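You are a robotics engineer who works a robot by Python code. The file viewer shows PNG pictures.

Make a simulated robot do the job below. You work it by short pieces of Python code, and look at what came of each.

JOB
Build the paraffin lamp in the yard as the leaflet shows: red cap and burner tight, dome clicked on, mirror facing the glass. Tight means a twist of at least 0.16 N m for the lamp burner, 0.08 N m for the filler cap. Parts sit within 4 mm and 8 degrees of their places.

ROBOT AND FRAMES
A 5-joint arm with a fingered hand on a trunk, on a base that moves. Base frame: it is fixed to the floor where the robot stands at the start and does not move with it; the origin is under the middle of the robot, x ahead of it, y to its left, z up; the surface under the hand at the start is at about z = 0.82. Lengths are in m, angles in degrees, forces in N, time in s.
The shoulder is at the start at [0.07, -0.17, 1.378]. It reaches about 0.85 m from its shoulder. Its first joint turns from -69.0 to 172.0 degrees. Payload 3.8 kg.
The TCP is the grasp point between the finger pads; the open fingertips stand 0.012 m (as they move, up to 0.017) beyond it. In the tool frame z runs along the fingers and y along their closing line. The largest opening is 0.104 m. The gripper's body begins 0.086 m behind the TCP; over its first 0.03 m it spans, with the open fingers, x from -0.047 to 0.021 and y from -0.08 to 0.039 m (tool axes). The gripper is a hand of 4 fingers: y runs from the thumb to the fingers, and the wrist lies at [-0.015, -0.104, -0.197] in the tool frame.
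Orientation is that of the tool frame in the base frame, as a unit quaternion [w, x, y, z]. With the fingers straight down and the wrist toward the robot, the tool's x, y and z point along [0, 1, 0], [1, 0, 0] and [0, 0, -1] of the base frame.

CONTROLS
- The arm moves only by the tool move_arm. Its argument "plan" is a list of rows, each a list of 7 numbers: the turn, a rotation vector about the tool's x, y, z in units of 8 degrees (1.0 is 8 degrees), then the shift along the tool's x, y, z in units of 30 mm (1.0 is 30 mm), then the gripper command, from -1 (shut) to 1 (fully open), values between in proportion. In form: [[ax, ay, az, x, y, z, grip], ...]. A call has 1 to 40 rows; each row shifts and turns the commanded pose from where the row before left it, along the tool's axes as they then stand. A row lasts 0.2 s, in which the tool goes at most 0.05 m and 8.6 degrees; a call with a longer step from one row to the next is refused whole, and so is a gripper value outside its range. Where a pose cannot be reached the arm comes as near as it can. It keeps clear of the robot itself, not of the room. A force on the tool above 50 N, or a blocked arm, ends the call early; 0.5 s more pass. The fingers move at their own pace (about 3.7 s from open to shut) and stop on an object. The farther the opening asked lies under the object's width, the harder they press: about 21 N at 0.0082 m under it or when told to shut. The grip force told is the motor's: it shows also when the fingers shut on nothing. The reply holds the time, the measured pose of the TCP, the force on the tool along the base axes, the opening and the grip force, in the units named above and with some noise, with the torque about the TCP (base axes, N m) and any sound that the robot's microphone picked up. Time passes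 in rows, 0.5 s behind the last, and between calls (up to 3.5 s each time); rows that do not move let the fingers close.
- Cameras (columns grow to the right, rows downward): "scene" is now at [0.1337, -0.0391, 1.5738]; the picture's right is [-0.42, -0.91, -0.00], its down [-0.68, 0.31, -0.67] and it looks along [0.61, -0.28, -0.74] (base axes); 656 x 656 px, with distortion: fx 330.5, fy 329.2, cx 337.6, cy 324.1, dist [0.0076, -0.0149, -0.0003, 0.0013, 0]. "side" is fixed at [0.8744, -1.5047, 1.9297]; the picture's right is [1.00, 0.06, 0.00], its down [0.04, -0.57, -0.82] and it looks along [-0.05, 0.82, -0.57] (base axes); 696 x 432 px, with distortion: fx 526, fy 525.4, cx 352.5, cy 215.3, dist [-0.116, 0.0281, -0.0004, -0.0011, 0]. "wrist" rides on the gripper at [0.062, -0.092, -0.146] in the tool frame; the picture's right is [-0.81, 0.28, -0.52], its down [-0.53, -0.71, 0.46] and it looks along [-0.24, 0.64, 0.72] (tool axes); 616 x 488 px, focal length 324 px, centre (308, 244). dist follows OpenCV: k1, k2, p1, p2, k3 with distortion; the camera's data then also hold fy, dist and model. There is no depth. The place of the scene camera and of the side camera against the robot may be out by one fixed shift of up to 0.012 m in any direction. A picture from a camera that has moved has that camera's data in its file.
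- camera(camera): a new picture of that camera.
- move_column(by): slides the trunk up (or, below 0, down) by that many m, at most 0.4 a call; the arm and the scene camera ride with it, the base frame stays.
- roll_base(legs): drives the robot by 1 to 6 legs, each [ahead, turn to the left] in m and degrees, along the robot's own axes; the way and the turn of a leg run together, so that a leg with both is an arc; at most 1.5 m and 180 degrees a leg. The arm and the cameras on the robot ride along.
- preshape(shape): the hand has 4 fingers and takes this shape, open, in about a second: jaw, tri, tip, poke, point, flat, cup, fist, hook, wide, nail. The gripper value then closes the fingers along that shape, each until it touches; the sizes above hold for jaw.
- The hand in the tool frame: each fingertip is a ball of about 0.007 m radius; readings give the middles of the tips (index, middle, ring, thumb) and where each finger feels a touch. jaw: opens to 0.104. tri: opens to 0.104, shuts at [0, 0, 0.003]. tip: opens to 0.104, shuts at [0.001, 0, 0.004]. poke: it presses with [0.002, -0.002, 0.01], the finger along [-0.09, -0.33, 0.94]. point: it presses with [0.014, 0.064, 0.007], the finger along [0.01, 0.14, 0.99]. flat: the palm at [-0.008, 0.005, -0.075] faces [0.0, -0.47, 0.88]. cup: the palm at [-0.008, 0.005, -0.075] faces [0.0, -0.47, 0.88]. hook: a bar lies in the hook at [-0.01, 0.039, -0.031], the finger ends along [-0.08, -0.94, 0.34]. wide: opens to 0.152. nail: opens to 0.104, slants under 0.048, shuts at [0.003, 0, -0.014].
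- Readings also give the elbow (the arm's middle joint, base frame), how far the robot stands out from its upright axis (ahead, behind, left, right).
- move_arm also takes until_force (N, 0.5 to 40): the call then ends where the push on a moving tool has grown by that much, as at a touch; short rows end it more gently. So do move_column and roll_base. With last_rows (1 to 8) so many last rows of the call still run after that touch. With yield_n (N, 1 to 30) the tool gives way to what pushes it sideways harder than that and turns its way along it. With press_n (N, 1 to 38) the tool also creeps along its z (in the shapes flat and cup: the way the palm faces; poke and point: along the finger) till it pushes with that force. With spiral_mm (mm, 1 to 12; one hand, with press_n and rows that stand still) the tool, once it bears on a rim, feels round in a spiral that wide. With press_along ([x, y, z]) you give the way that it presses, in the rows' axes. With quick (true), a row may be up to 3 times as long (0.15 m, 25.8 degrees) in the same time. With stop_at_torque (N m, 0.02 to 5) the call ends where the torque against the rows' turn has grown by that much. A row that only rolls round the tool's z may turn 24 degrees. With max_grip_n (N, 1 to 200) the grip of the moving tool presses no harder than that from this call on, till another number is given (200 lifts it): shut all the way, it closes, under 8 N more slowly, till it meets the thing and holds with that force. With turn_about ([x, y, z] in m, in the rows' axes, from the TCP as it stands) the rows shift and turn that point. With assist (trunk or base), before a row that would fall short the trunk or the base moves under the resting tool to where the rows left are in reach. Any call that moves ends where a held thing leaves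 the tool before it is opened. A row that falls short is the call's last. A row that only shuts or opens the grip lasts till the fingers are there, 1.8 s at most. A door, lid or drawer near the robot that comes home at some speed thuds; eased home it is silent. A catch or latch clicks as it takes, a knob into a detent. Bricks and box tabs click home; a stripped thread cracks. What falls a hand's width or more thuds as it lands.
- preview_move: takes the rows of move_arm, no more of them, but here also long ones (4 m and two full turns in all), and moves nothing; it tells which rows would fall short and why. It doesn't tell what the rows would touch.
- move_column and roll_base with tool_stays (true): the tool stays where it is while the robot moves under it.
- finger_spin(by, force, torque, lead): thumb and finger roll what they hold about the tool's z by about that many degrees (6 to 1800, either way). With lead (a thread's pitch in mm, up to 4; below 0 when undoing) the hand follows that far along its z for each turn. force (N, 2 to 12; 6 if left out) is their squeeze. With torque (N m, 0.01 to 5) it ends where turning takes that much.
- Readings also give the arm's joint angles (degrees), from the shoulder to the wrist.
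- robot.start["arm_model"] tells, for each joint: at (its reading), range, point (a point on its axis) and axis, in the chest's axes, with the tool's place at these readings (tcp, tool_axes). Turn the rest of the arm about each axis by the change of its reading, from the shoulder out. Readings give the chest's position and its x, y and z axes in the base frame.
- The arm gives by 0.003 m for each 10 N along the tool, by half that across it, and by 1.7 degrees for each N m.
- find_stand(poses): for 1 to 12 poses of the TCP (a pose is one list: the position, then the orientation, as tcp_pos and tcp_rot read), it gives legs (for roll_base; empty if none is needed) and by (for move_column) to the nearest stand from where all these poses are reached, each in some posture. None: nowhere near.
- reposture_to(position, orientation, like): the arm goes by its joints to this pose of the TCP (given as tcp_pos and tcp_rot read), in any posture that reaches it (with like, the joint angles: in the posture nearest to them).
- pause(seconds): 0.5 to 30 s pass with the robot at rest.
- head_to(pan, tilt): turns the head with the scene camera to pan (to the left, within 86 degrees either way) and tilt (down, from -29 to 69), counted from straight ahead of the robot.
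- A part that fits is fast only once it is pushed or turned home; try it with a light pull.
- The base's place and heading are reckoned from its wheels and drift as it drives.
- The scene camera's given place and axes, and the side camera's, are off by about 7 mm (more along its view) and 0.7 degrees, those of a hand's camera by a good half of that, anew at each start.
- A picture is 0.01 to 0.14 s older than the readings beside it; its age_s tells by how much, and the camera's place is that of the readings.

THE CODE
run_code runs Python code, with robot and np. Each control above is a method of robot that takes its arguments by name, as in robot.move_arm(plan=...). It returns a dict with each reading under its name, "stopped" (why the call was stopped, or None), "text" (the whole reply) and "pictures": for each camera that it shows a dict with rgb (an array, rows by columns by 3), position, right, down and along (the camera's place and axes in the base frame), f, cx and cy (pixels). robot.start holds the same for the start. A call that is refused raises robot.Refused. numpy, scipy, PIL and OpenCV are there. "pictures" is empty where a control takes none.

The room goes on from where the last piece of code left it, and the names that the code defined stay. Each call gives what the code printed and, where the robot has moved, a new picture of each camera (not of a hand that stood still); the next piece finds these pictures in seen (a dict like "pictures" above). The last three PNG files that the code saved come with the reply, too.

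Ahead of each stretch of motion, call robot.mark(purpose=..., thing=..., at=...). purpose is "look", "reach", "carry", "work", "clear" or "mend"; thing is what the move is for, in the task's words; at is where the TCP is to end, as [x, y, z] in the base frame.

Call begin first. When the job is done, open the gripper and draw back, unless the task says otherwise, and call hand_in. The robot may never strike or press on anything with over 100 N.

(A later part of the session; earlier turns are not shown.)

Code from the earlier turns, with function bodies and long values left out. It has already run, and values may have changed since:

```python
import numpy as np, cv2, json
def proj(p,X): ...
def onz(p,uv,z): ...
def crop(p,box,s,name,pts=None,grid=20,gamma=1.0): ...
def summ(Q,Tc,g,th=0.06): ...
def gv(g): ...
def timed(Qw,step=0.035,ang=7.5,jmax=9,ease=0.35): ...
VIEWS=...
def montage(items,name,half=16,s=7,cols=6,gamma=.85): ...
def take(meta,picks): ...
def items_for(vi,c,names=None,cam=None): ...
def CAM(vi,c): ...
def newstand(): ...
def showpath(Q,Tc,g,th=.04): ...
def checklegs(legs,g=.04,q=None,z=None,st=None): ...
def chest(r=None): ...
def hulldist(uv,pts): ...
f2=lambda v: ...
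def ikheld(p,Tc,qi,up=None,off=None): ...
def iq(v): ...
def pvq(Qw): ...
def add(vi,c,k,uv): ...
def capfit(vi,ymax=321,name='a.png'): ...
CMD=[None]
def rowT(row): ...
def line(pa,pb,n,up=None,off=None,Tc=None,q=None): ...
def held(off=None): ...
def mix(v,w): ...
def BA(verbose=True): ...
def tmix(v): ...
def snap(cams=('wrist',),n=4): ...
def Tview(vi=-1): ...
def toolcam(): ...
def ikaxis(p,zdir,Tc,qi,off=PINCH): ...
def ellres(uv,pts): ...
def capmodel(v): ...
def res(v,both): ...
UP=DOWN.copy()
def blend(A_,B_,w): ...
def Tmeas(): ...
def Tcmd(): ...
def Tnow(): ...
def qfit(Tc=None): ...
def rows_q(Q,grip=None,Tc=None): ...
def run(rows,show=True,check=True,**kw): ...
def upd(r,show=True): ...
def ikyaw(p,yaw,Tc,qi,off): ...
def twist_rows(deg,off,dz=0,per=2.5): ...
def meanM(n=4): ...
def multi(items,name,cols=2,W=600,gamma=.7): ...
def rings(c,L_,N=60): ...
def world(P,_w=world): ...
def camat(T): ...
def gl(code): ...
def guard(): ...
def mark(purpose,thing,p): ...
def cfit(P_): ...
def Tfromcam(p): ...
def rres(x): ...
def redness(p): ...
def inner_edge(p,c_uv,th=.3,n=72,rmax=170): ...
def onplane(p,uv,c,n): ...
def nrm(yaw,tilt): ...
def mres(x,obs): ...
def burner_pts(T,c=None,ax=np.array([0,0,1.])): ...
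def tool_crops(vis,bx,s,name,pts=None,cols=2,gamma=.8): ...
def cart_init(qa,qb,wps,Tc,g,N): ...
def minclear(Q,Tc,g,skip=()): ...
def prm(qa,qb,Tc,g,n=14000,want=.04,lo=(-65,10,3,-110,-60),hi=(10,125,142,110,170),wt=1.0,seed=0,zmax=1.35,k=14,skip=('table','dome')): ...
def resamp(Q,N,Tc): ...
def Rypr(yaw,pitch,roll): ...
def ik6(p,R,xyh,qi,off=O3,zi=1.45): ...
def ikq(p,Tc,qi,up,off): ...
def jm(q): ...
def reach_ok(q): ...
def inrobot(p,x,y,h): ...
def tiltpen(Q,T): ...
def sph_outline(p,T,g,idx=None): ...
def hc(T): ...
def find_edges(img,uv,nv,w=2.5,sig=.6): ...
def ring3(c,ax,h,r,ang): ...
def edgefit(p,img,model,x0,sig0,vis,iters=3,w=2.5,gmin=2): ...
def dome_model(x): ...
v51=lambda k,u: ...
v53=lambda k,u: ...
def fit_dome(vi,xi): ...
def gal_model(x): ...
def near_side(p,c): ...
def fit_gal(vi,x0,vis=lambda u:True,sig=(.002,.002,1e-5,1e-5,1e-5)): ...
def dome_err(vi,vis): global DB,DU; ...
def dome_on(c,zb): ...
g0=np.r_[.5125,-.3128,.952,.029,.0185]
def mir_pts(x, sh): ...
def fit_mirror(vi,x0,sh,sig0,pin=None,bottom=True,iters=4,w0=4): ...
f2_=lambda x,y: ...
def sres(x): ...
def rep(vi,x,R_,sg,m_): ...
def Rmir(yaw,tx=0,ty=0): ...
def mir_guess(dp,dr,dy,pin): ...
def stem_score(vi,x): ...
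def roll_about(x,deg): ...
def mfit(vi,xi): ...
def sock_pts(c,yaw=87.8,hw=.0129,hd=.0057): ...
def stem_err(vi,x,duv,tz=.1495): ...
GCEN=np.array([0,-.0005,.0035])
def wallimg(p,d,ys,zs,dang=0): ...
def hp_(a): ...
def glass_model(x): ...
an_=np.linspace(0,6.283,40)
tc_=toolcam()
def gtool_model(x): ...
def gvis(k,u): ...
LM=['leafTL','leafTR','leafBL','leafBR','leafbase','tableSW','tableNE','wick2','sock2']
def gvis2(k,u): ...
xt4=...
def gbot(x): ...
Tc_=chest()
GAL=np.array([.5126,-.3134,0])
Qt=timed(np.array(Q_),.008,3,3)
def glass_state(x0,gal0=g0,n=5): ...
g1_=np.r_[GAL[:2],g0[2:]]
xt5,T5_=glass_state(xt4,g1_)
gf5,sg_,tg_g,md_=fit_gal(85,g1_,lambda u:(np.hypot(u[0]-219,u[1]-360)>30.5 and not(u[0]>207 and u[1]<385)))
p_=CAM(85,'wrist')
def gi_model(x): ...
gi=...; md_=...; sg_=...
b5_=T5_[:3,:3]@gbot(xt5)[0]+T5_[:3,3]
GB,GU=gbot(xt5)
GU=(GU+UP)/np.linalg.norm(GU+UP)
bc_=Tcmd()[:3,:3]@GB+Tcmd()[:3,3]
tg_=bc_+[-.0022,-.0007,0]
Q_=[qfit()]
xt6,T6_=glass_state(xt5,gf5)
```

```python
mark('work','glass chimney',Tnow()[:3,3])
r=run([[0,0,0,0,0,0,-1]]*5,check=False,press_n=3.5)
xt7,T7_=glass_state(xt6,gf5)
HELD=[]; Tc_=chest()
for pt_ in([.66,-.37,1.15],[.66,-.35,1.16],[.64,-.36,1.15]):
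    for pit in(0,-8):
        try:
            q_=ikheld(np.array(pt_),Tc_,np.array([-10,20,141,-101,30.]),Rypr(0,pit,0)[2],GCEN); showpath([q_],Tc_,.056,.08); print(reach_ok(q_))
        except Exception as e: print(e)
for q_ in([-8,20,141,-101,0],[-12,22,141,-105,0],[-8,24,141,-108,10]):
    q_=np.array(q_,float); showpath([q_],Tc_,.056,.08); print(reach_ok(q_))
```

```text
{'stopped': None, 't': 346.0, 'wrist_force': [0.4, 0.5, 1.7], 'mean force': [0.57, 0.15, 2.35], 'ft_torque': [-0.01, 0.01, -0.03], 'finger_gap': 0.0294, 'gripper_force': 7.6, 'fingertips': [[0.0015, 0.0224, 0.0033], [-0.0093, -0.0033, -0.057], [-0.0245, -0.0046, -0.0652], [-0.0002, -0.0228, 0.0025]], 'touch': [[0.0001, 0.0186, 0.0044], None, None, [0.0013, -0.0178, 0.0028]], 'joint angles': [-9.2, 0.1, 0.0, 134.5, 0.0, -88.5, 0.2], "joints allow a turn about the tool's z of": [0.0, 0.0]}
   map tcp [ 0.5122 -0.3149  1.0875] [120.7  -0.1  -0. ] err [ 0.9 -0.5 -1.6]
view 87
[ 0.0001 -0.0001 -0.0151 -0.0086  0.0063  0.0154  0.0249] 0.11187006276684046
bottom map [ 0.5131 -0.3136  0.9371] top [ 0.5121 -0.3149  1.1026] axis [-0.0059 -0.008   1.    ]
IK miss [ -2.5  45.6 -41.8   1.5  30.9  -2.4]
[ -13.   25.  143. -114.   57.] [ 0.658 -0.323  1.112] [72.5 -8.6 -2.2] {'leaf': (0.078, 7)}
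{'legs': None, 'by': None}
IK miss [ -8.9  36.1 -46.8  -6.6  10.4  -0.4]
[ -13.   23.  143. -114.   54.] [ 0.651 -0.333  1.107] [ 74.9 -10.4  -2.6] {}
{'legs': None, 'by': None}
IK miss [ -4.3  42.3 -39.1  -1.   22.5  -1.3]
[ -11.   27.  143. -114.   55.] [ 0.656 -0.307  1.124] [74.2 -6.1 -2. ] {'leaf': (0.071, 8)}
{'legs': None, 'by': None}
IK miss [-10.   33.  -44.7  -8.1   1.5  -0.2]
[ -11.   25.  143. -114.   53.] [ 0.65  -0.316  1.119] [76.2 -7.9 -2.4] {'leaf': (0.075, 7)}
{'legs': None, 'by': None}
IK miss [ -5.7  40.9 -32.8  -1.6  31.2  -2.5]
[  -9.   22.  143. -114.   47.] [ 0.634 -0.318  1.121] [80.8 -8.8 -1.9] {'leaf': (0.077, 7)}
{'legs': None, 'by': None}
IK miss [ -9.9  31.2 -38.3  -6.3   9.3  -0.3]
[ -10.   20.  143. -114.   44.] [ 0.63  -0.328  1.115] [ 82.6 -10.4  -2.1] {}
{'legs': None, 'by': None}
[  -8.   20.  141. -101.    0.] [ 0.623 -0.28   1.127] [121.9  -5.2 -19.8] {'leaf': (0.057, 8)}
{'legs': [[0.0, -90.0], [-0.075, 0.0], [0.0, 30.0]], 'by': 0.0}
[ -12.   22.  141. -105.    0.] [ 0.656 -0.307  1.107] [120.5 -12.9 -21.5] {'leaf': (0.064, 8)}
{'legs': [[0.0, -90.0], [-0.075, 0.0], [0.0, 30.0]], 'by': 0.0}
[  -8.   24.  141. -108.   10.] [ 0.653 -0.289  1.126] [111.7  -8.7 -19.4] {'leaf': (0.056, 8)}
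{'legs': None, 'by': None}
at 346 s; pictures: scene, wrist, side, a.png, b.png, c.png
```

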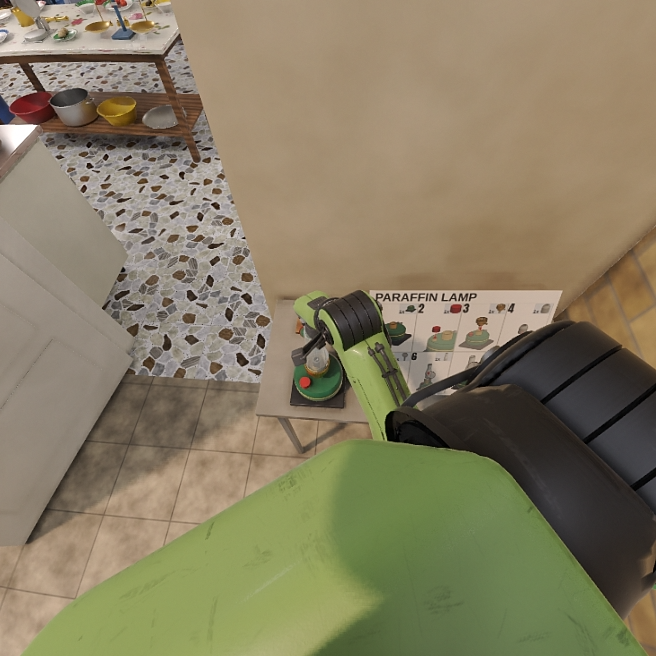

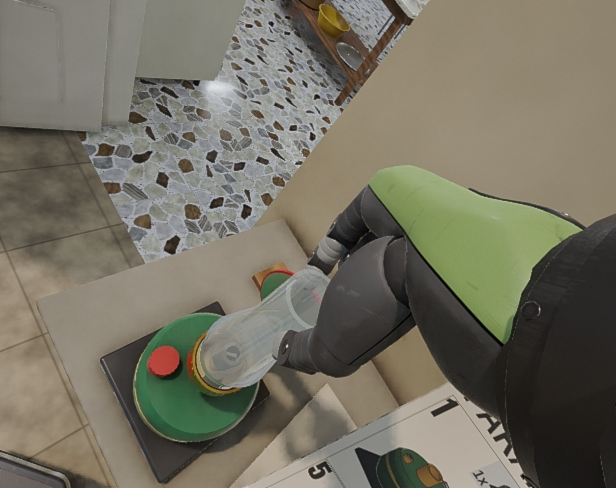

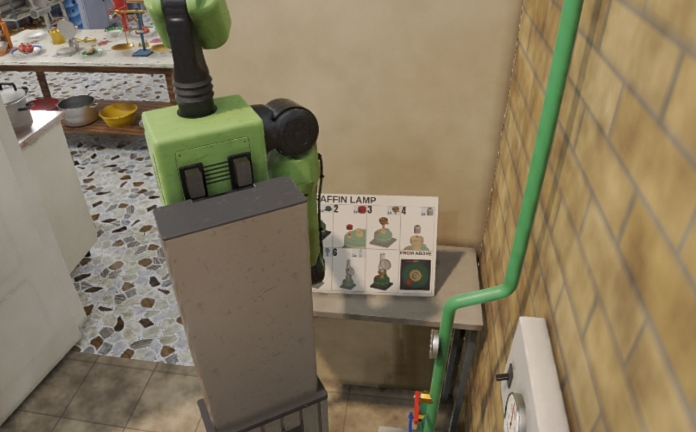

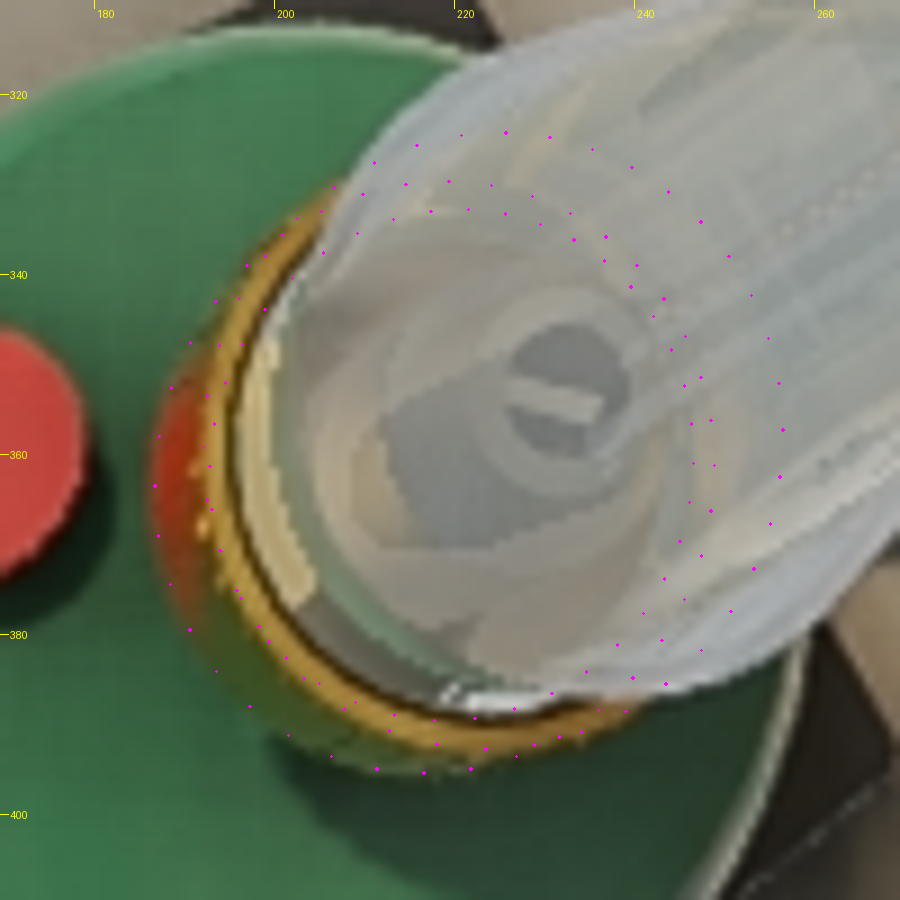

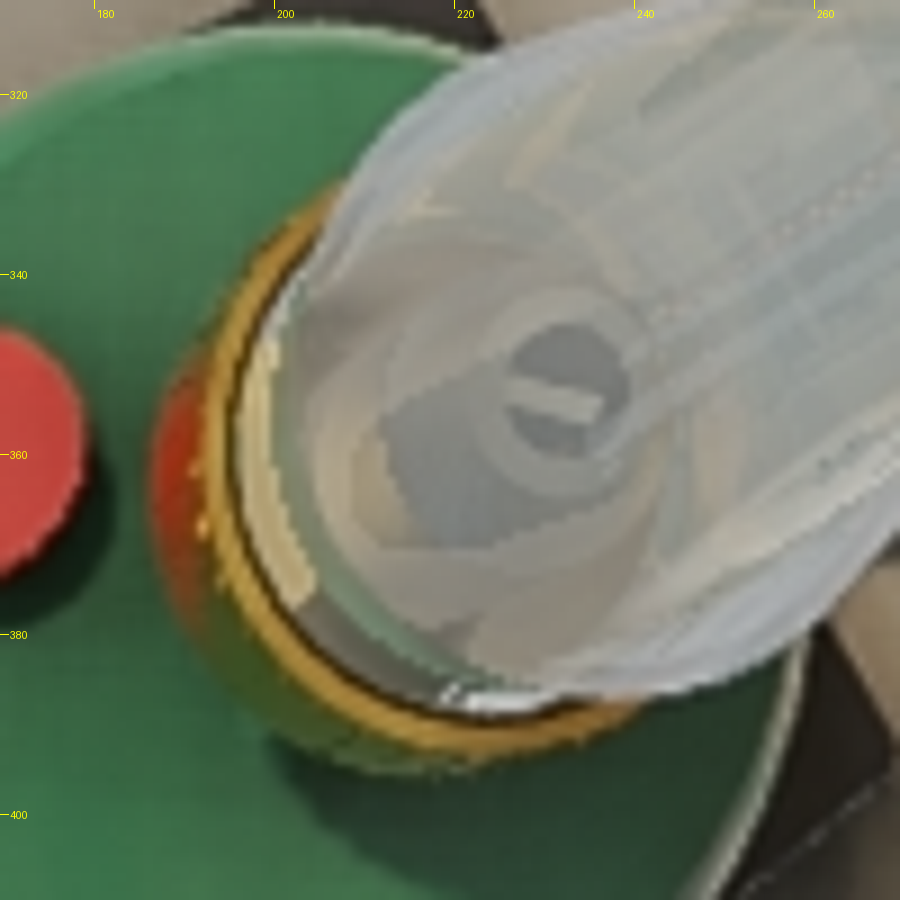

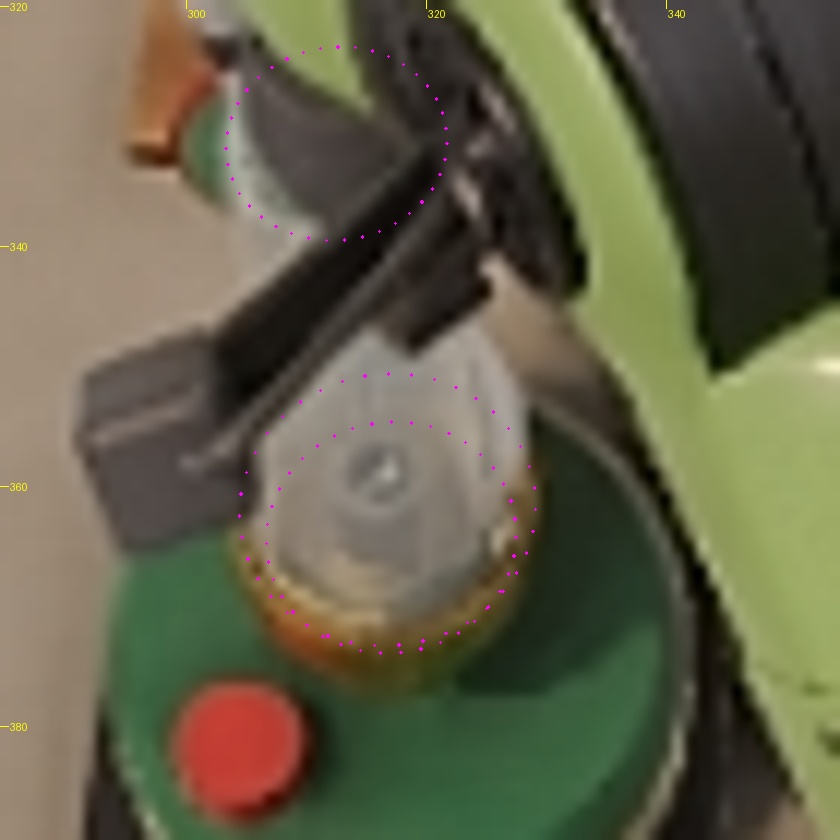

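```python
pc_=Tcmd()[:3,3]+Tcmd()[:3,:3]@GCEN; pe_=np.r_[pc_[:2],1.142]
Ql=line(pc_,pe_,4,UP,GCEN); Qt=timed(np.r_[[qfit()],Ql],.014,4,5); print(Qt[-1])
rows_=[[0,0,0,0,0,0,gv(.056)]]+rows_q(Qt,gv(.08))
mark('clear','glass chimney',pe_+[0,0,.0035])
r=run(rows_)
v=snap(('wrist','scene'),4); p_=CAM(-1,'wrist')
GT=np.array([.5128,-.3137,1.103])
crop(v['wrist'],(120,230,360,470),4,'a.png',pts=np.concatenate([proj(p_,ring3(GT,np.array([0,0,1.]),-d,r_,an_)) for d,r_ in((0,.018),(.12,.0293))]))
print(checklegs([[0,-35]],.08))
```

```text
[  -2.4619    0.0768  141.9839 -102.5241    0.1418]
{'stopped': None, 't': 349.1, 'wrist_force': [-0.2, 0.5, -0.5], 'ft_torque': [0.01, 0.01, 0.01], 'finger_gap': 0.0831, 'gripper_force': 0.0, 'fingertips': [[0.0003, 0.0471, 0.0035], [-0.0087, -0.0045, -0.0477], [-0.0246, -0.0072, -0.0551], [0.0004, -0.0484, 0.0037]], 'joint angles': [-2.0, 0.0, 0.0, 141.8, 0.0, -103.0, 0.2], "joints allow a turn about the tool's z of": [0.0, 0.0]}
   map tcp [ 0.5119 -0.3152  1.1452] [120.8  -0.2   0. ] err [-0.3 -0.3 -0.3]
view 88
end [ 0.5833 -0.7342 85.9066] base [0.115  0.0483 0.0369] {'leaf': (0.078, 5, 8)}
[ 0.7655 -0.3491  1.1457]
at 349 s; pictures: scene, wrist, side, a.png
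```

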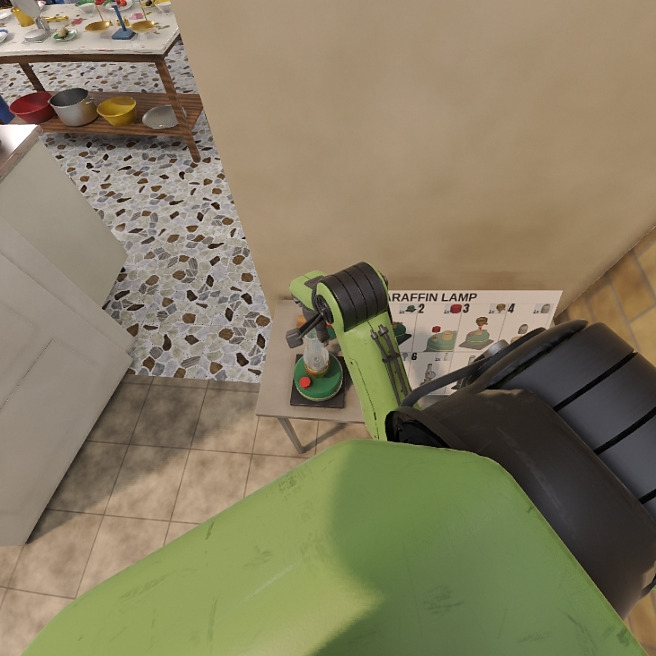

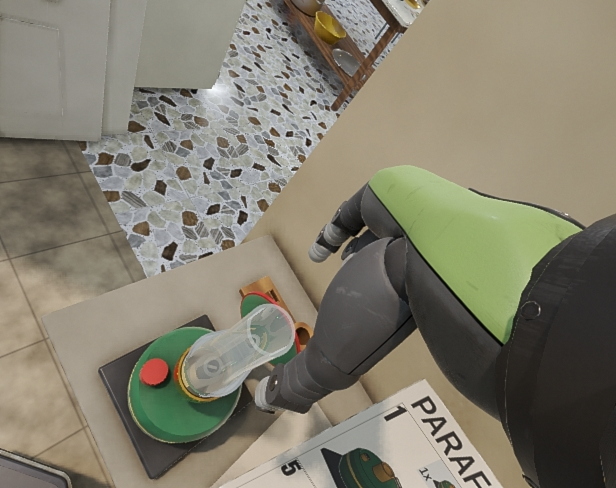

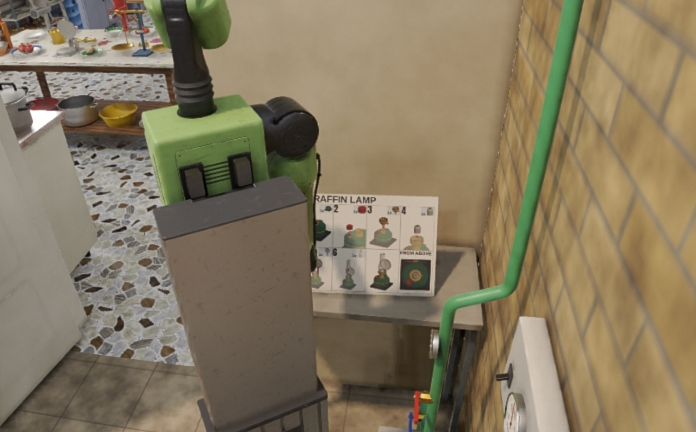

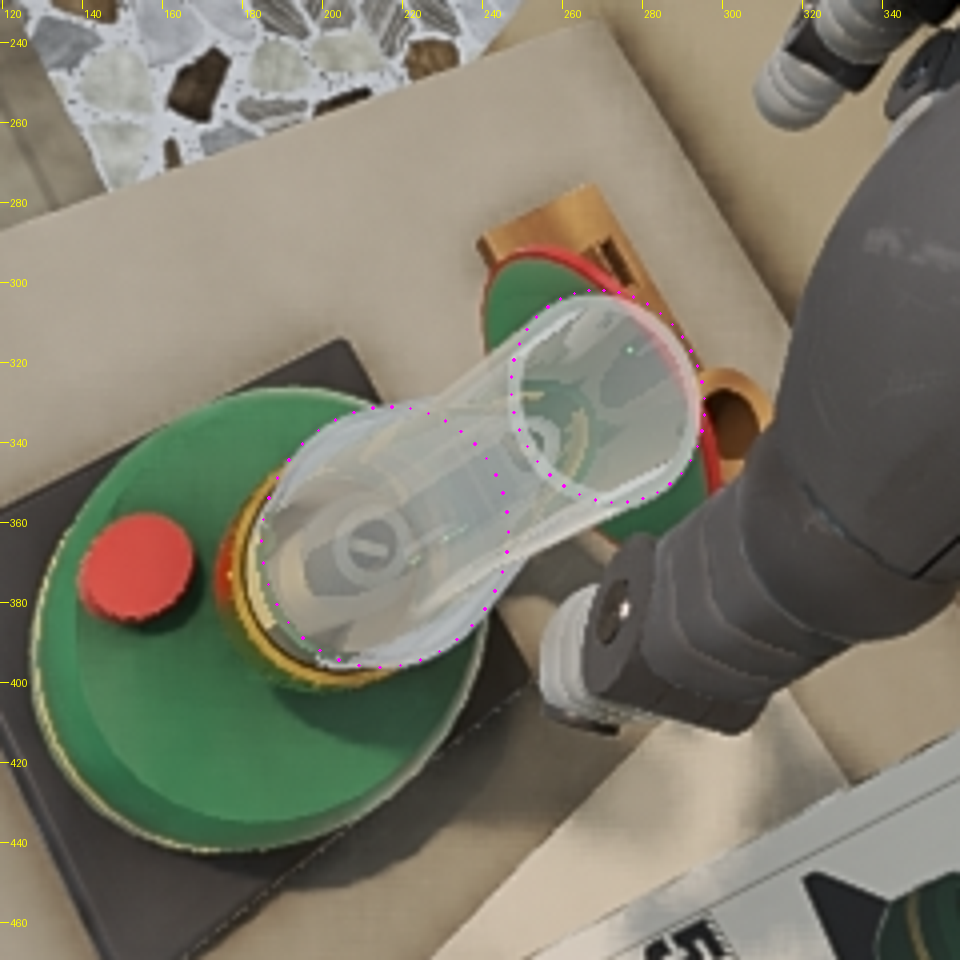

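```python
mark('clear','paraffin lamp',np.array([.7655,-.349,1.1457]))
r=upd(robot.roll_base(legs=[[0,-35]])); CMD[0]=None
newstand(); v=snap(('wrist','scene','side'),6); vi_=len(VIEWS)-1
meta=montage(items_for(vi_,'scene',LM,CAM(vi_,'scene'))+items_for(vi_,'wrist',LM,CAM(vi_,'wrist')),'a.png')
u_=proj(CAM(vi_,'scene'),np.array([.513,-.30,.96]))[0].astype(int)
crop(v['scene'],(u_[0]-70,u_[1]-70,u_[0]+70,u_[1]+70),7,'b.png')
u_=proj(CAM(vi_,'side'),np.array([.513,-.30,.96]))[0].astype(int)
crop(v['side'],(u_[0]-40,u_[1]-60,u_[0]+190,u_[1]+60),6,'c.png')
```

```text
{'stopped': None, 't': 351.3, 'wrist_force': [-0.1, 0.3, 0.0], 'ft_torque': [0.02, 0.02, 0.0], 'finger_gap': 0.0831, 'gripper_force': 0.2, 'fingertips': [[0.0003, 0.0471, 0.0035], [-0.0087, -0.0045, -0.0477], [-0.0246, -0.0072, -0.0551], [0.0004, -0.0484, 0.0037]], 'joint angles': [-2.0, 0.1, 0.0, 141.7, 0.0, -102.9, 0.2]}
view 89
at 351 s; pictures: scene, wrist, side, a.png, b.png, c.png
```

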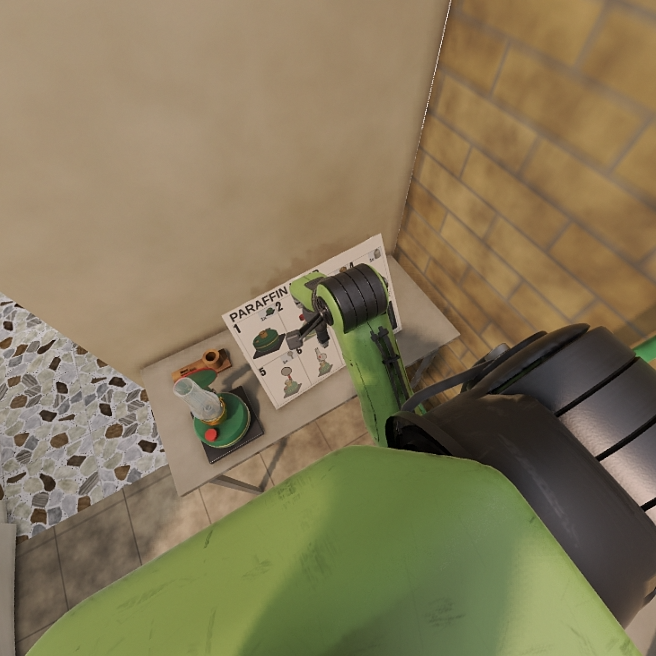

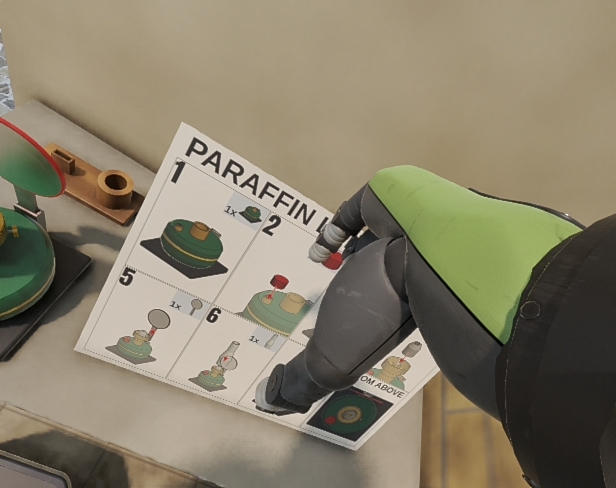

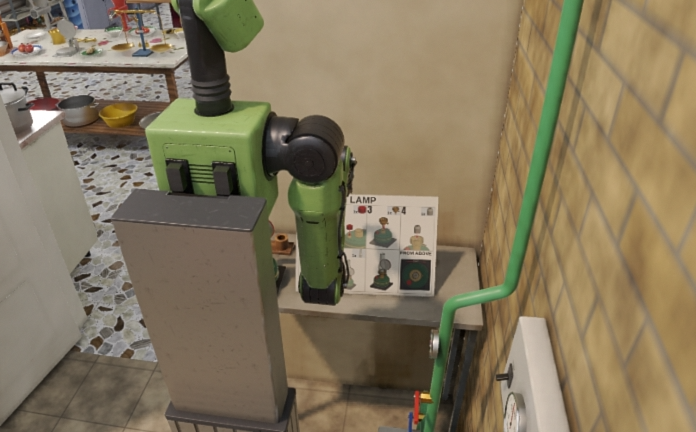

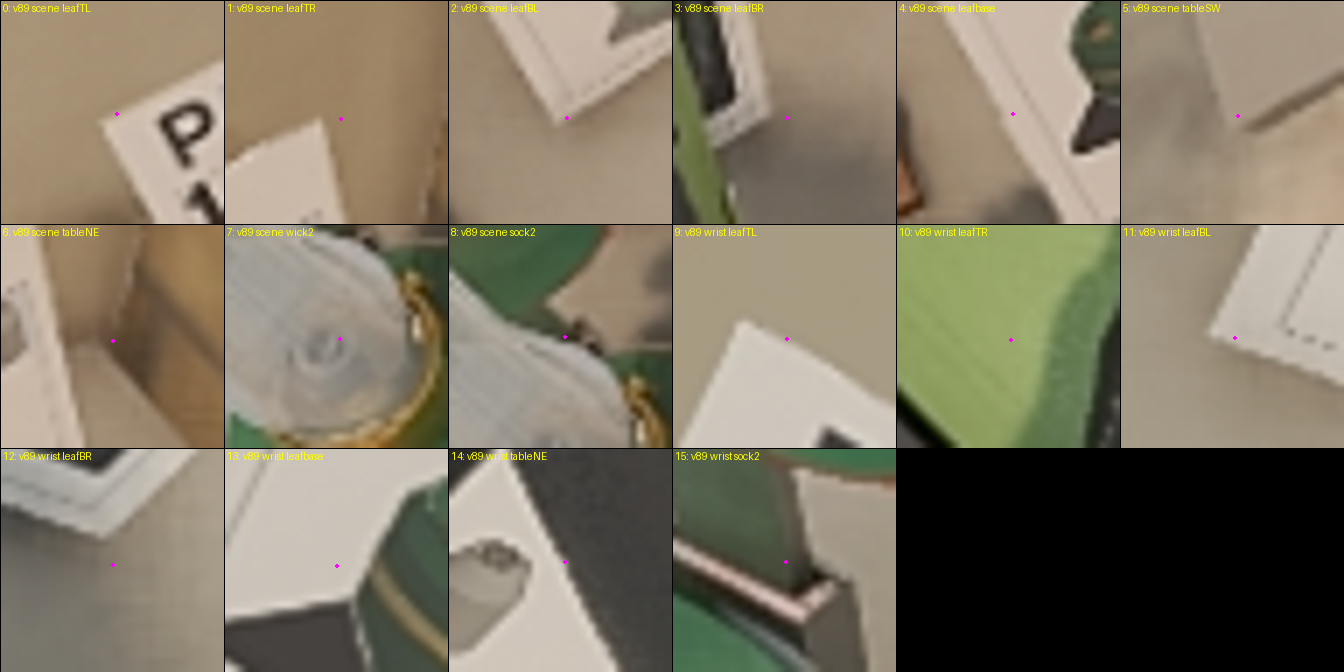

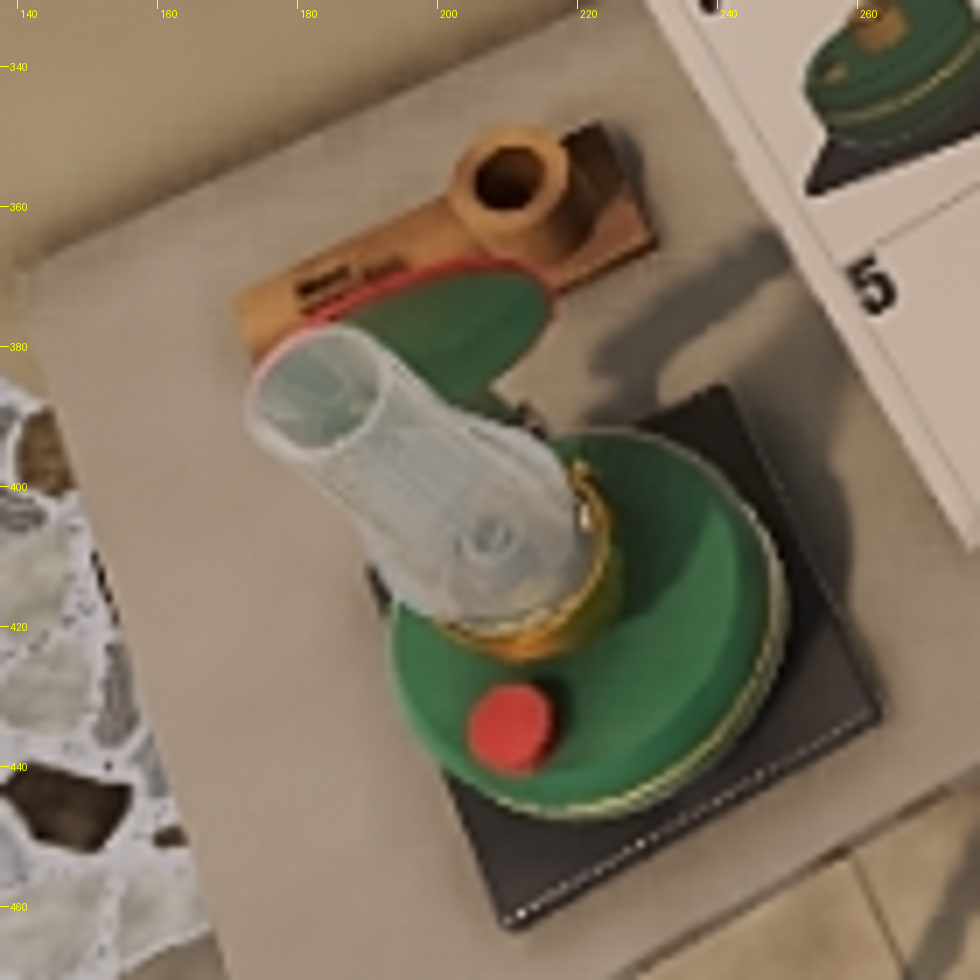

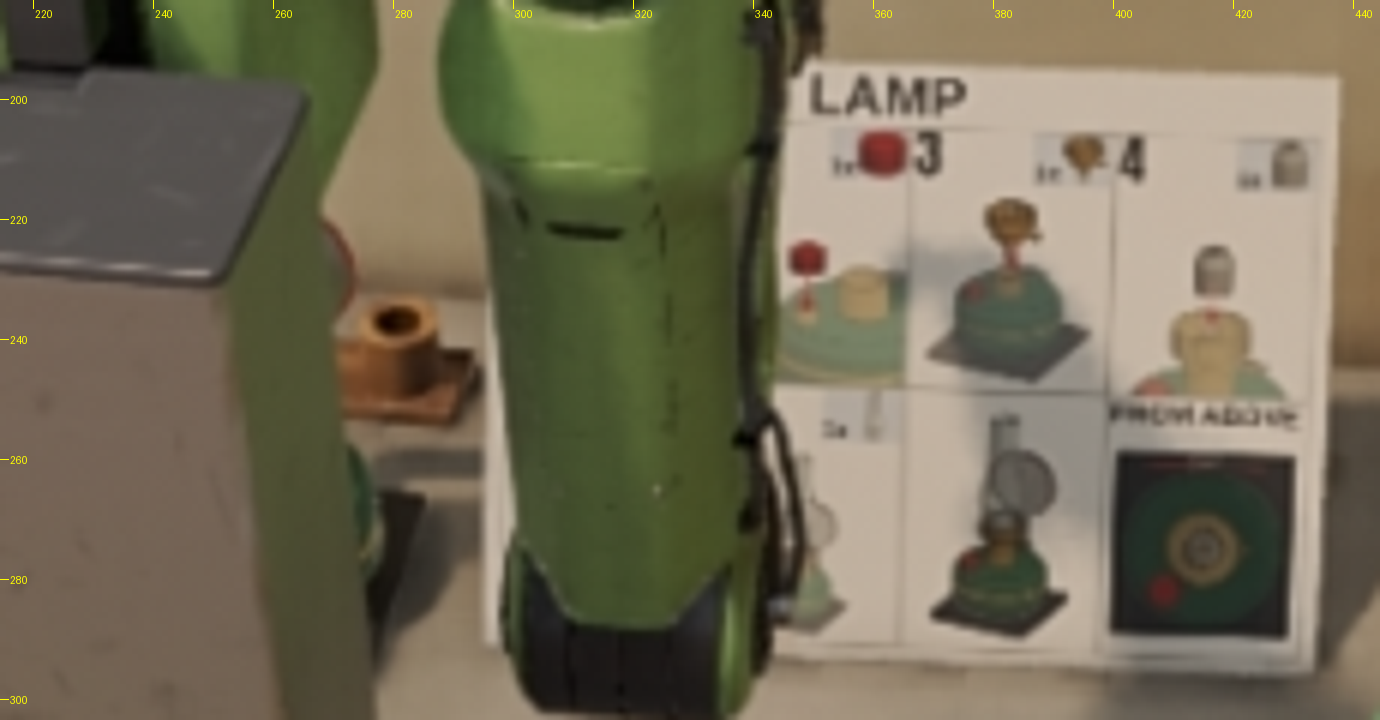

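```python
take(meta,{0:(100,120),1:(322,118),2:(558,126),3:(773,113),5:(1239,132),9:(742,318),11:(1208,334),12:(104,539)})
BA([])
p_=CAM(88,'wrist'); xg,sg_,tg_,md_=edgefit(p_,p_['rgb'],glass_model,np.r_[GT,.018],np.array([.003,.003,.001,.0002]),lambda k,u:u[0]>258 and not(u[1]>350)); print('top wrist',xg,md_)
gf,sg_,_,md_=fit_gal(88,g1_,lambda u:u[0]<190 and u[1]>348 or (u[1]>394 and u[0]<210)); print('gal wrist',gf,md_)
ps_=CAM(89,'scene'); print('top scene',onz(ps_,(182.5,386.5),1.103),'wick',onz(ps_,(207.3,407.3),.971))
crop(ps_,(160,350,260,450),9,'a.png',pts=np.concatenate([proj(ps_,ring3(GT,np.array([0,0,1.]),-d,r_,an_)) for d,r_ in((0,.018),(.12,.0293))]))
crop(VIEWS[89]['wrist'],(0,100,160,300),5,'b.png')
```

```text
wrist [ 3.7 -1.3 -6.7] [ 0.31 -0.01  0.27] +- [0.5 0.5 0.6] [0.05 0.05 0.05]
odo 8 [-18.8   1.6] 1.29 +- [1.5 1.1 1.7]
cost 144.4 rms 0.4 []
top wrist [ 0.5132 -0.3148  1.103   0.018 ] 0.0767784677987501
gal wrist [ 0.513  -0.3142  0.952   0.029   0.0185] 0.07450432064277074
top scene [ 0.5105 -0.3138  1.103 ] wick [ 0.5106 -0.3136  0.971 ]
at 351 s; pictures: a.png, b.png
```

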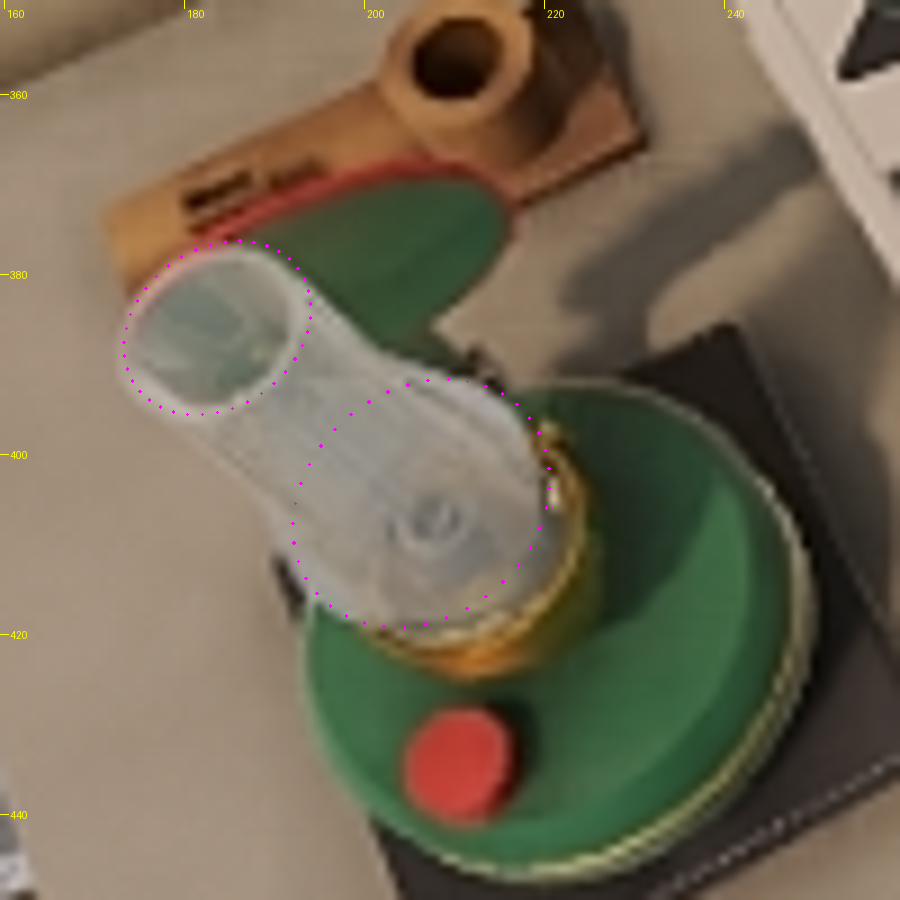

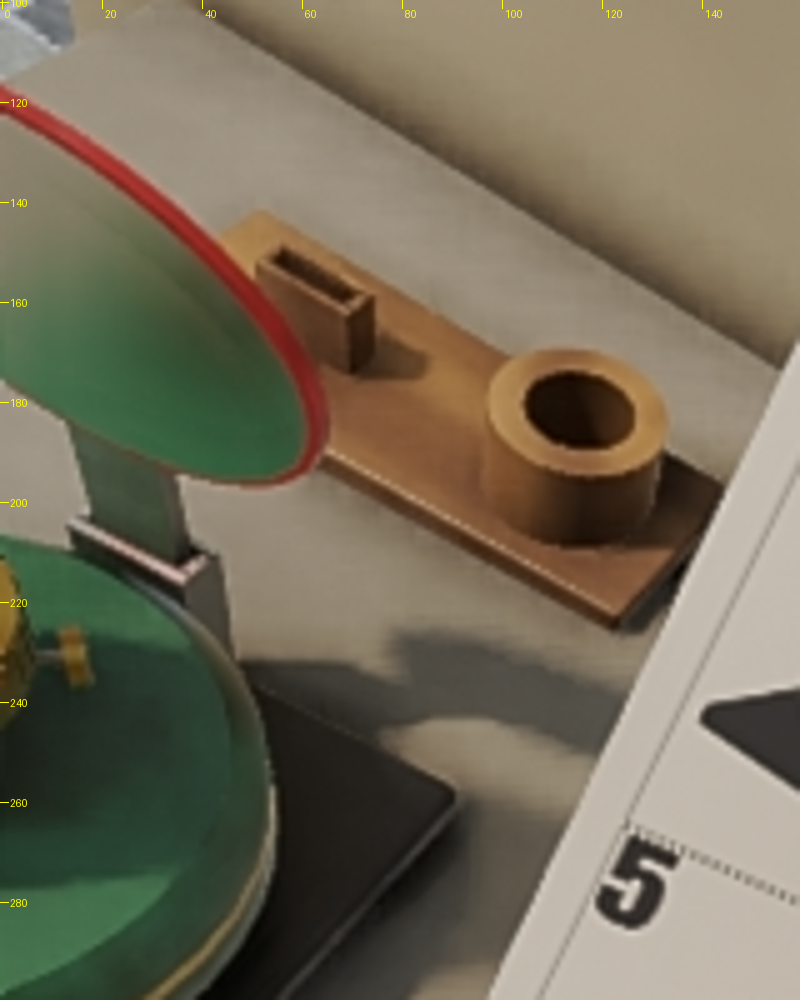

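Request:
hand_in()

```text
Handed in.
```

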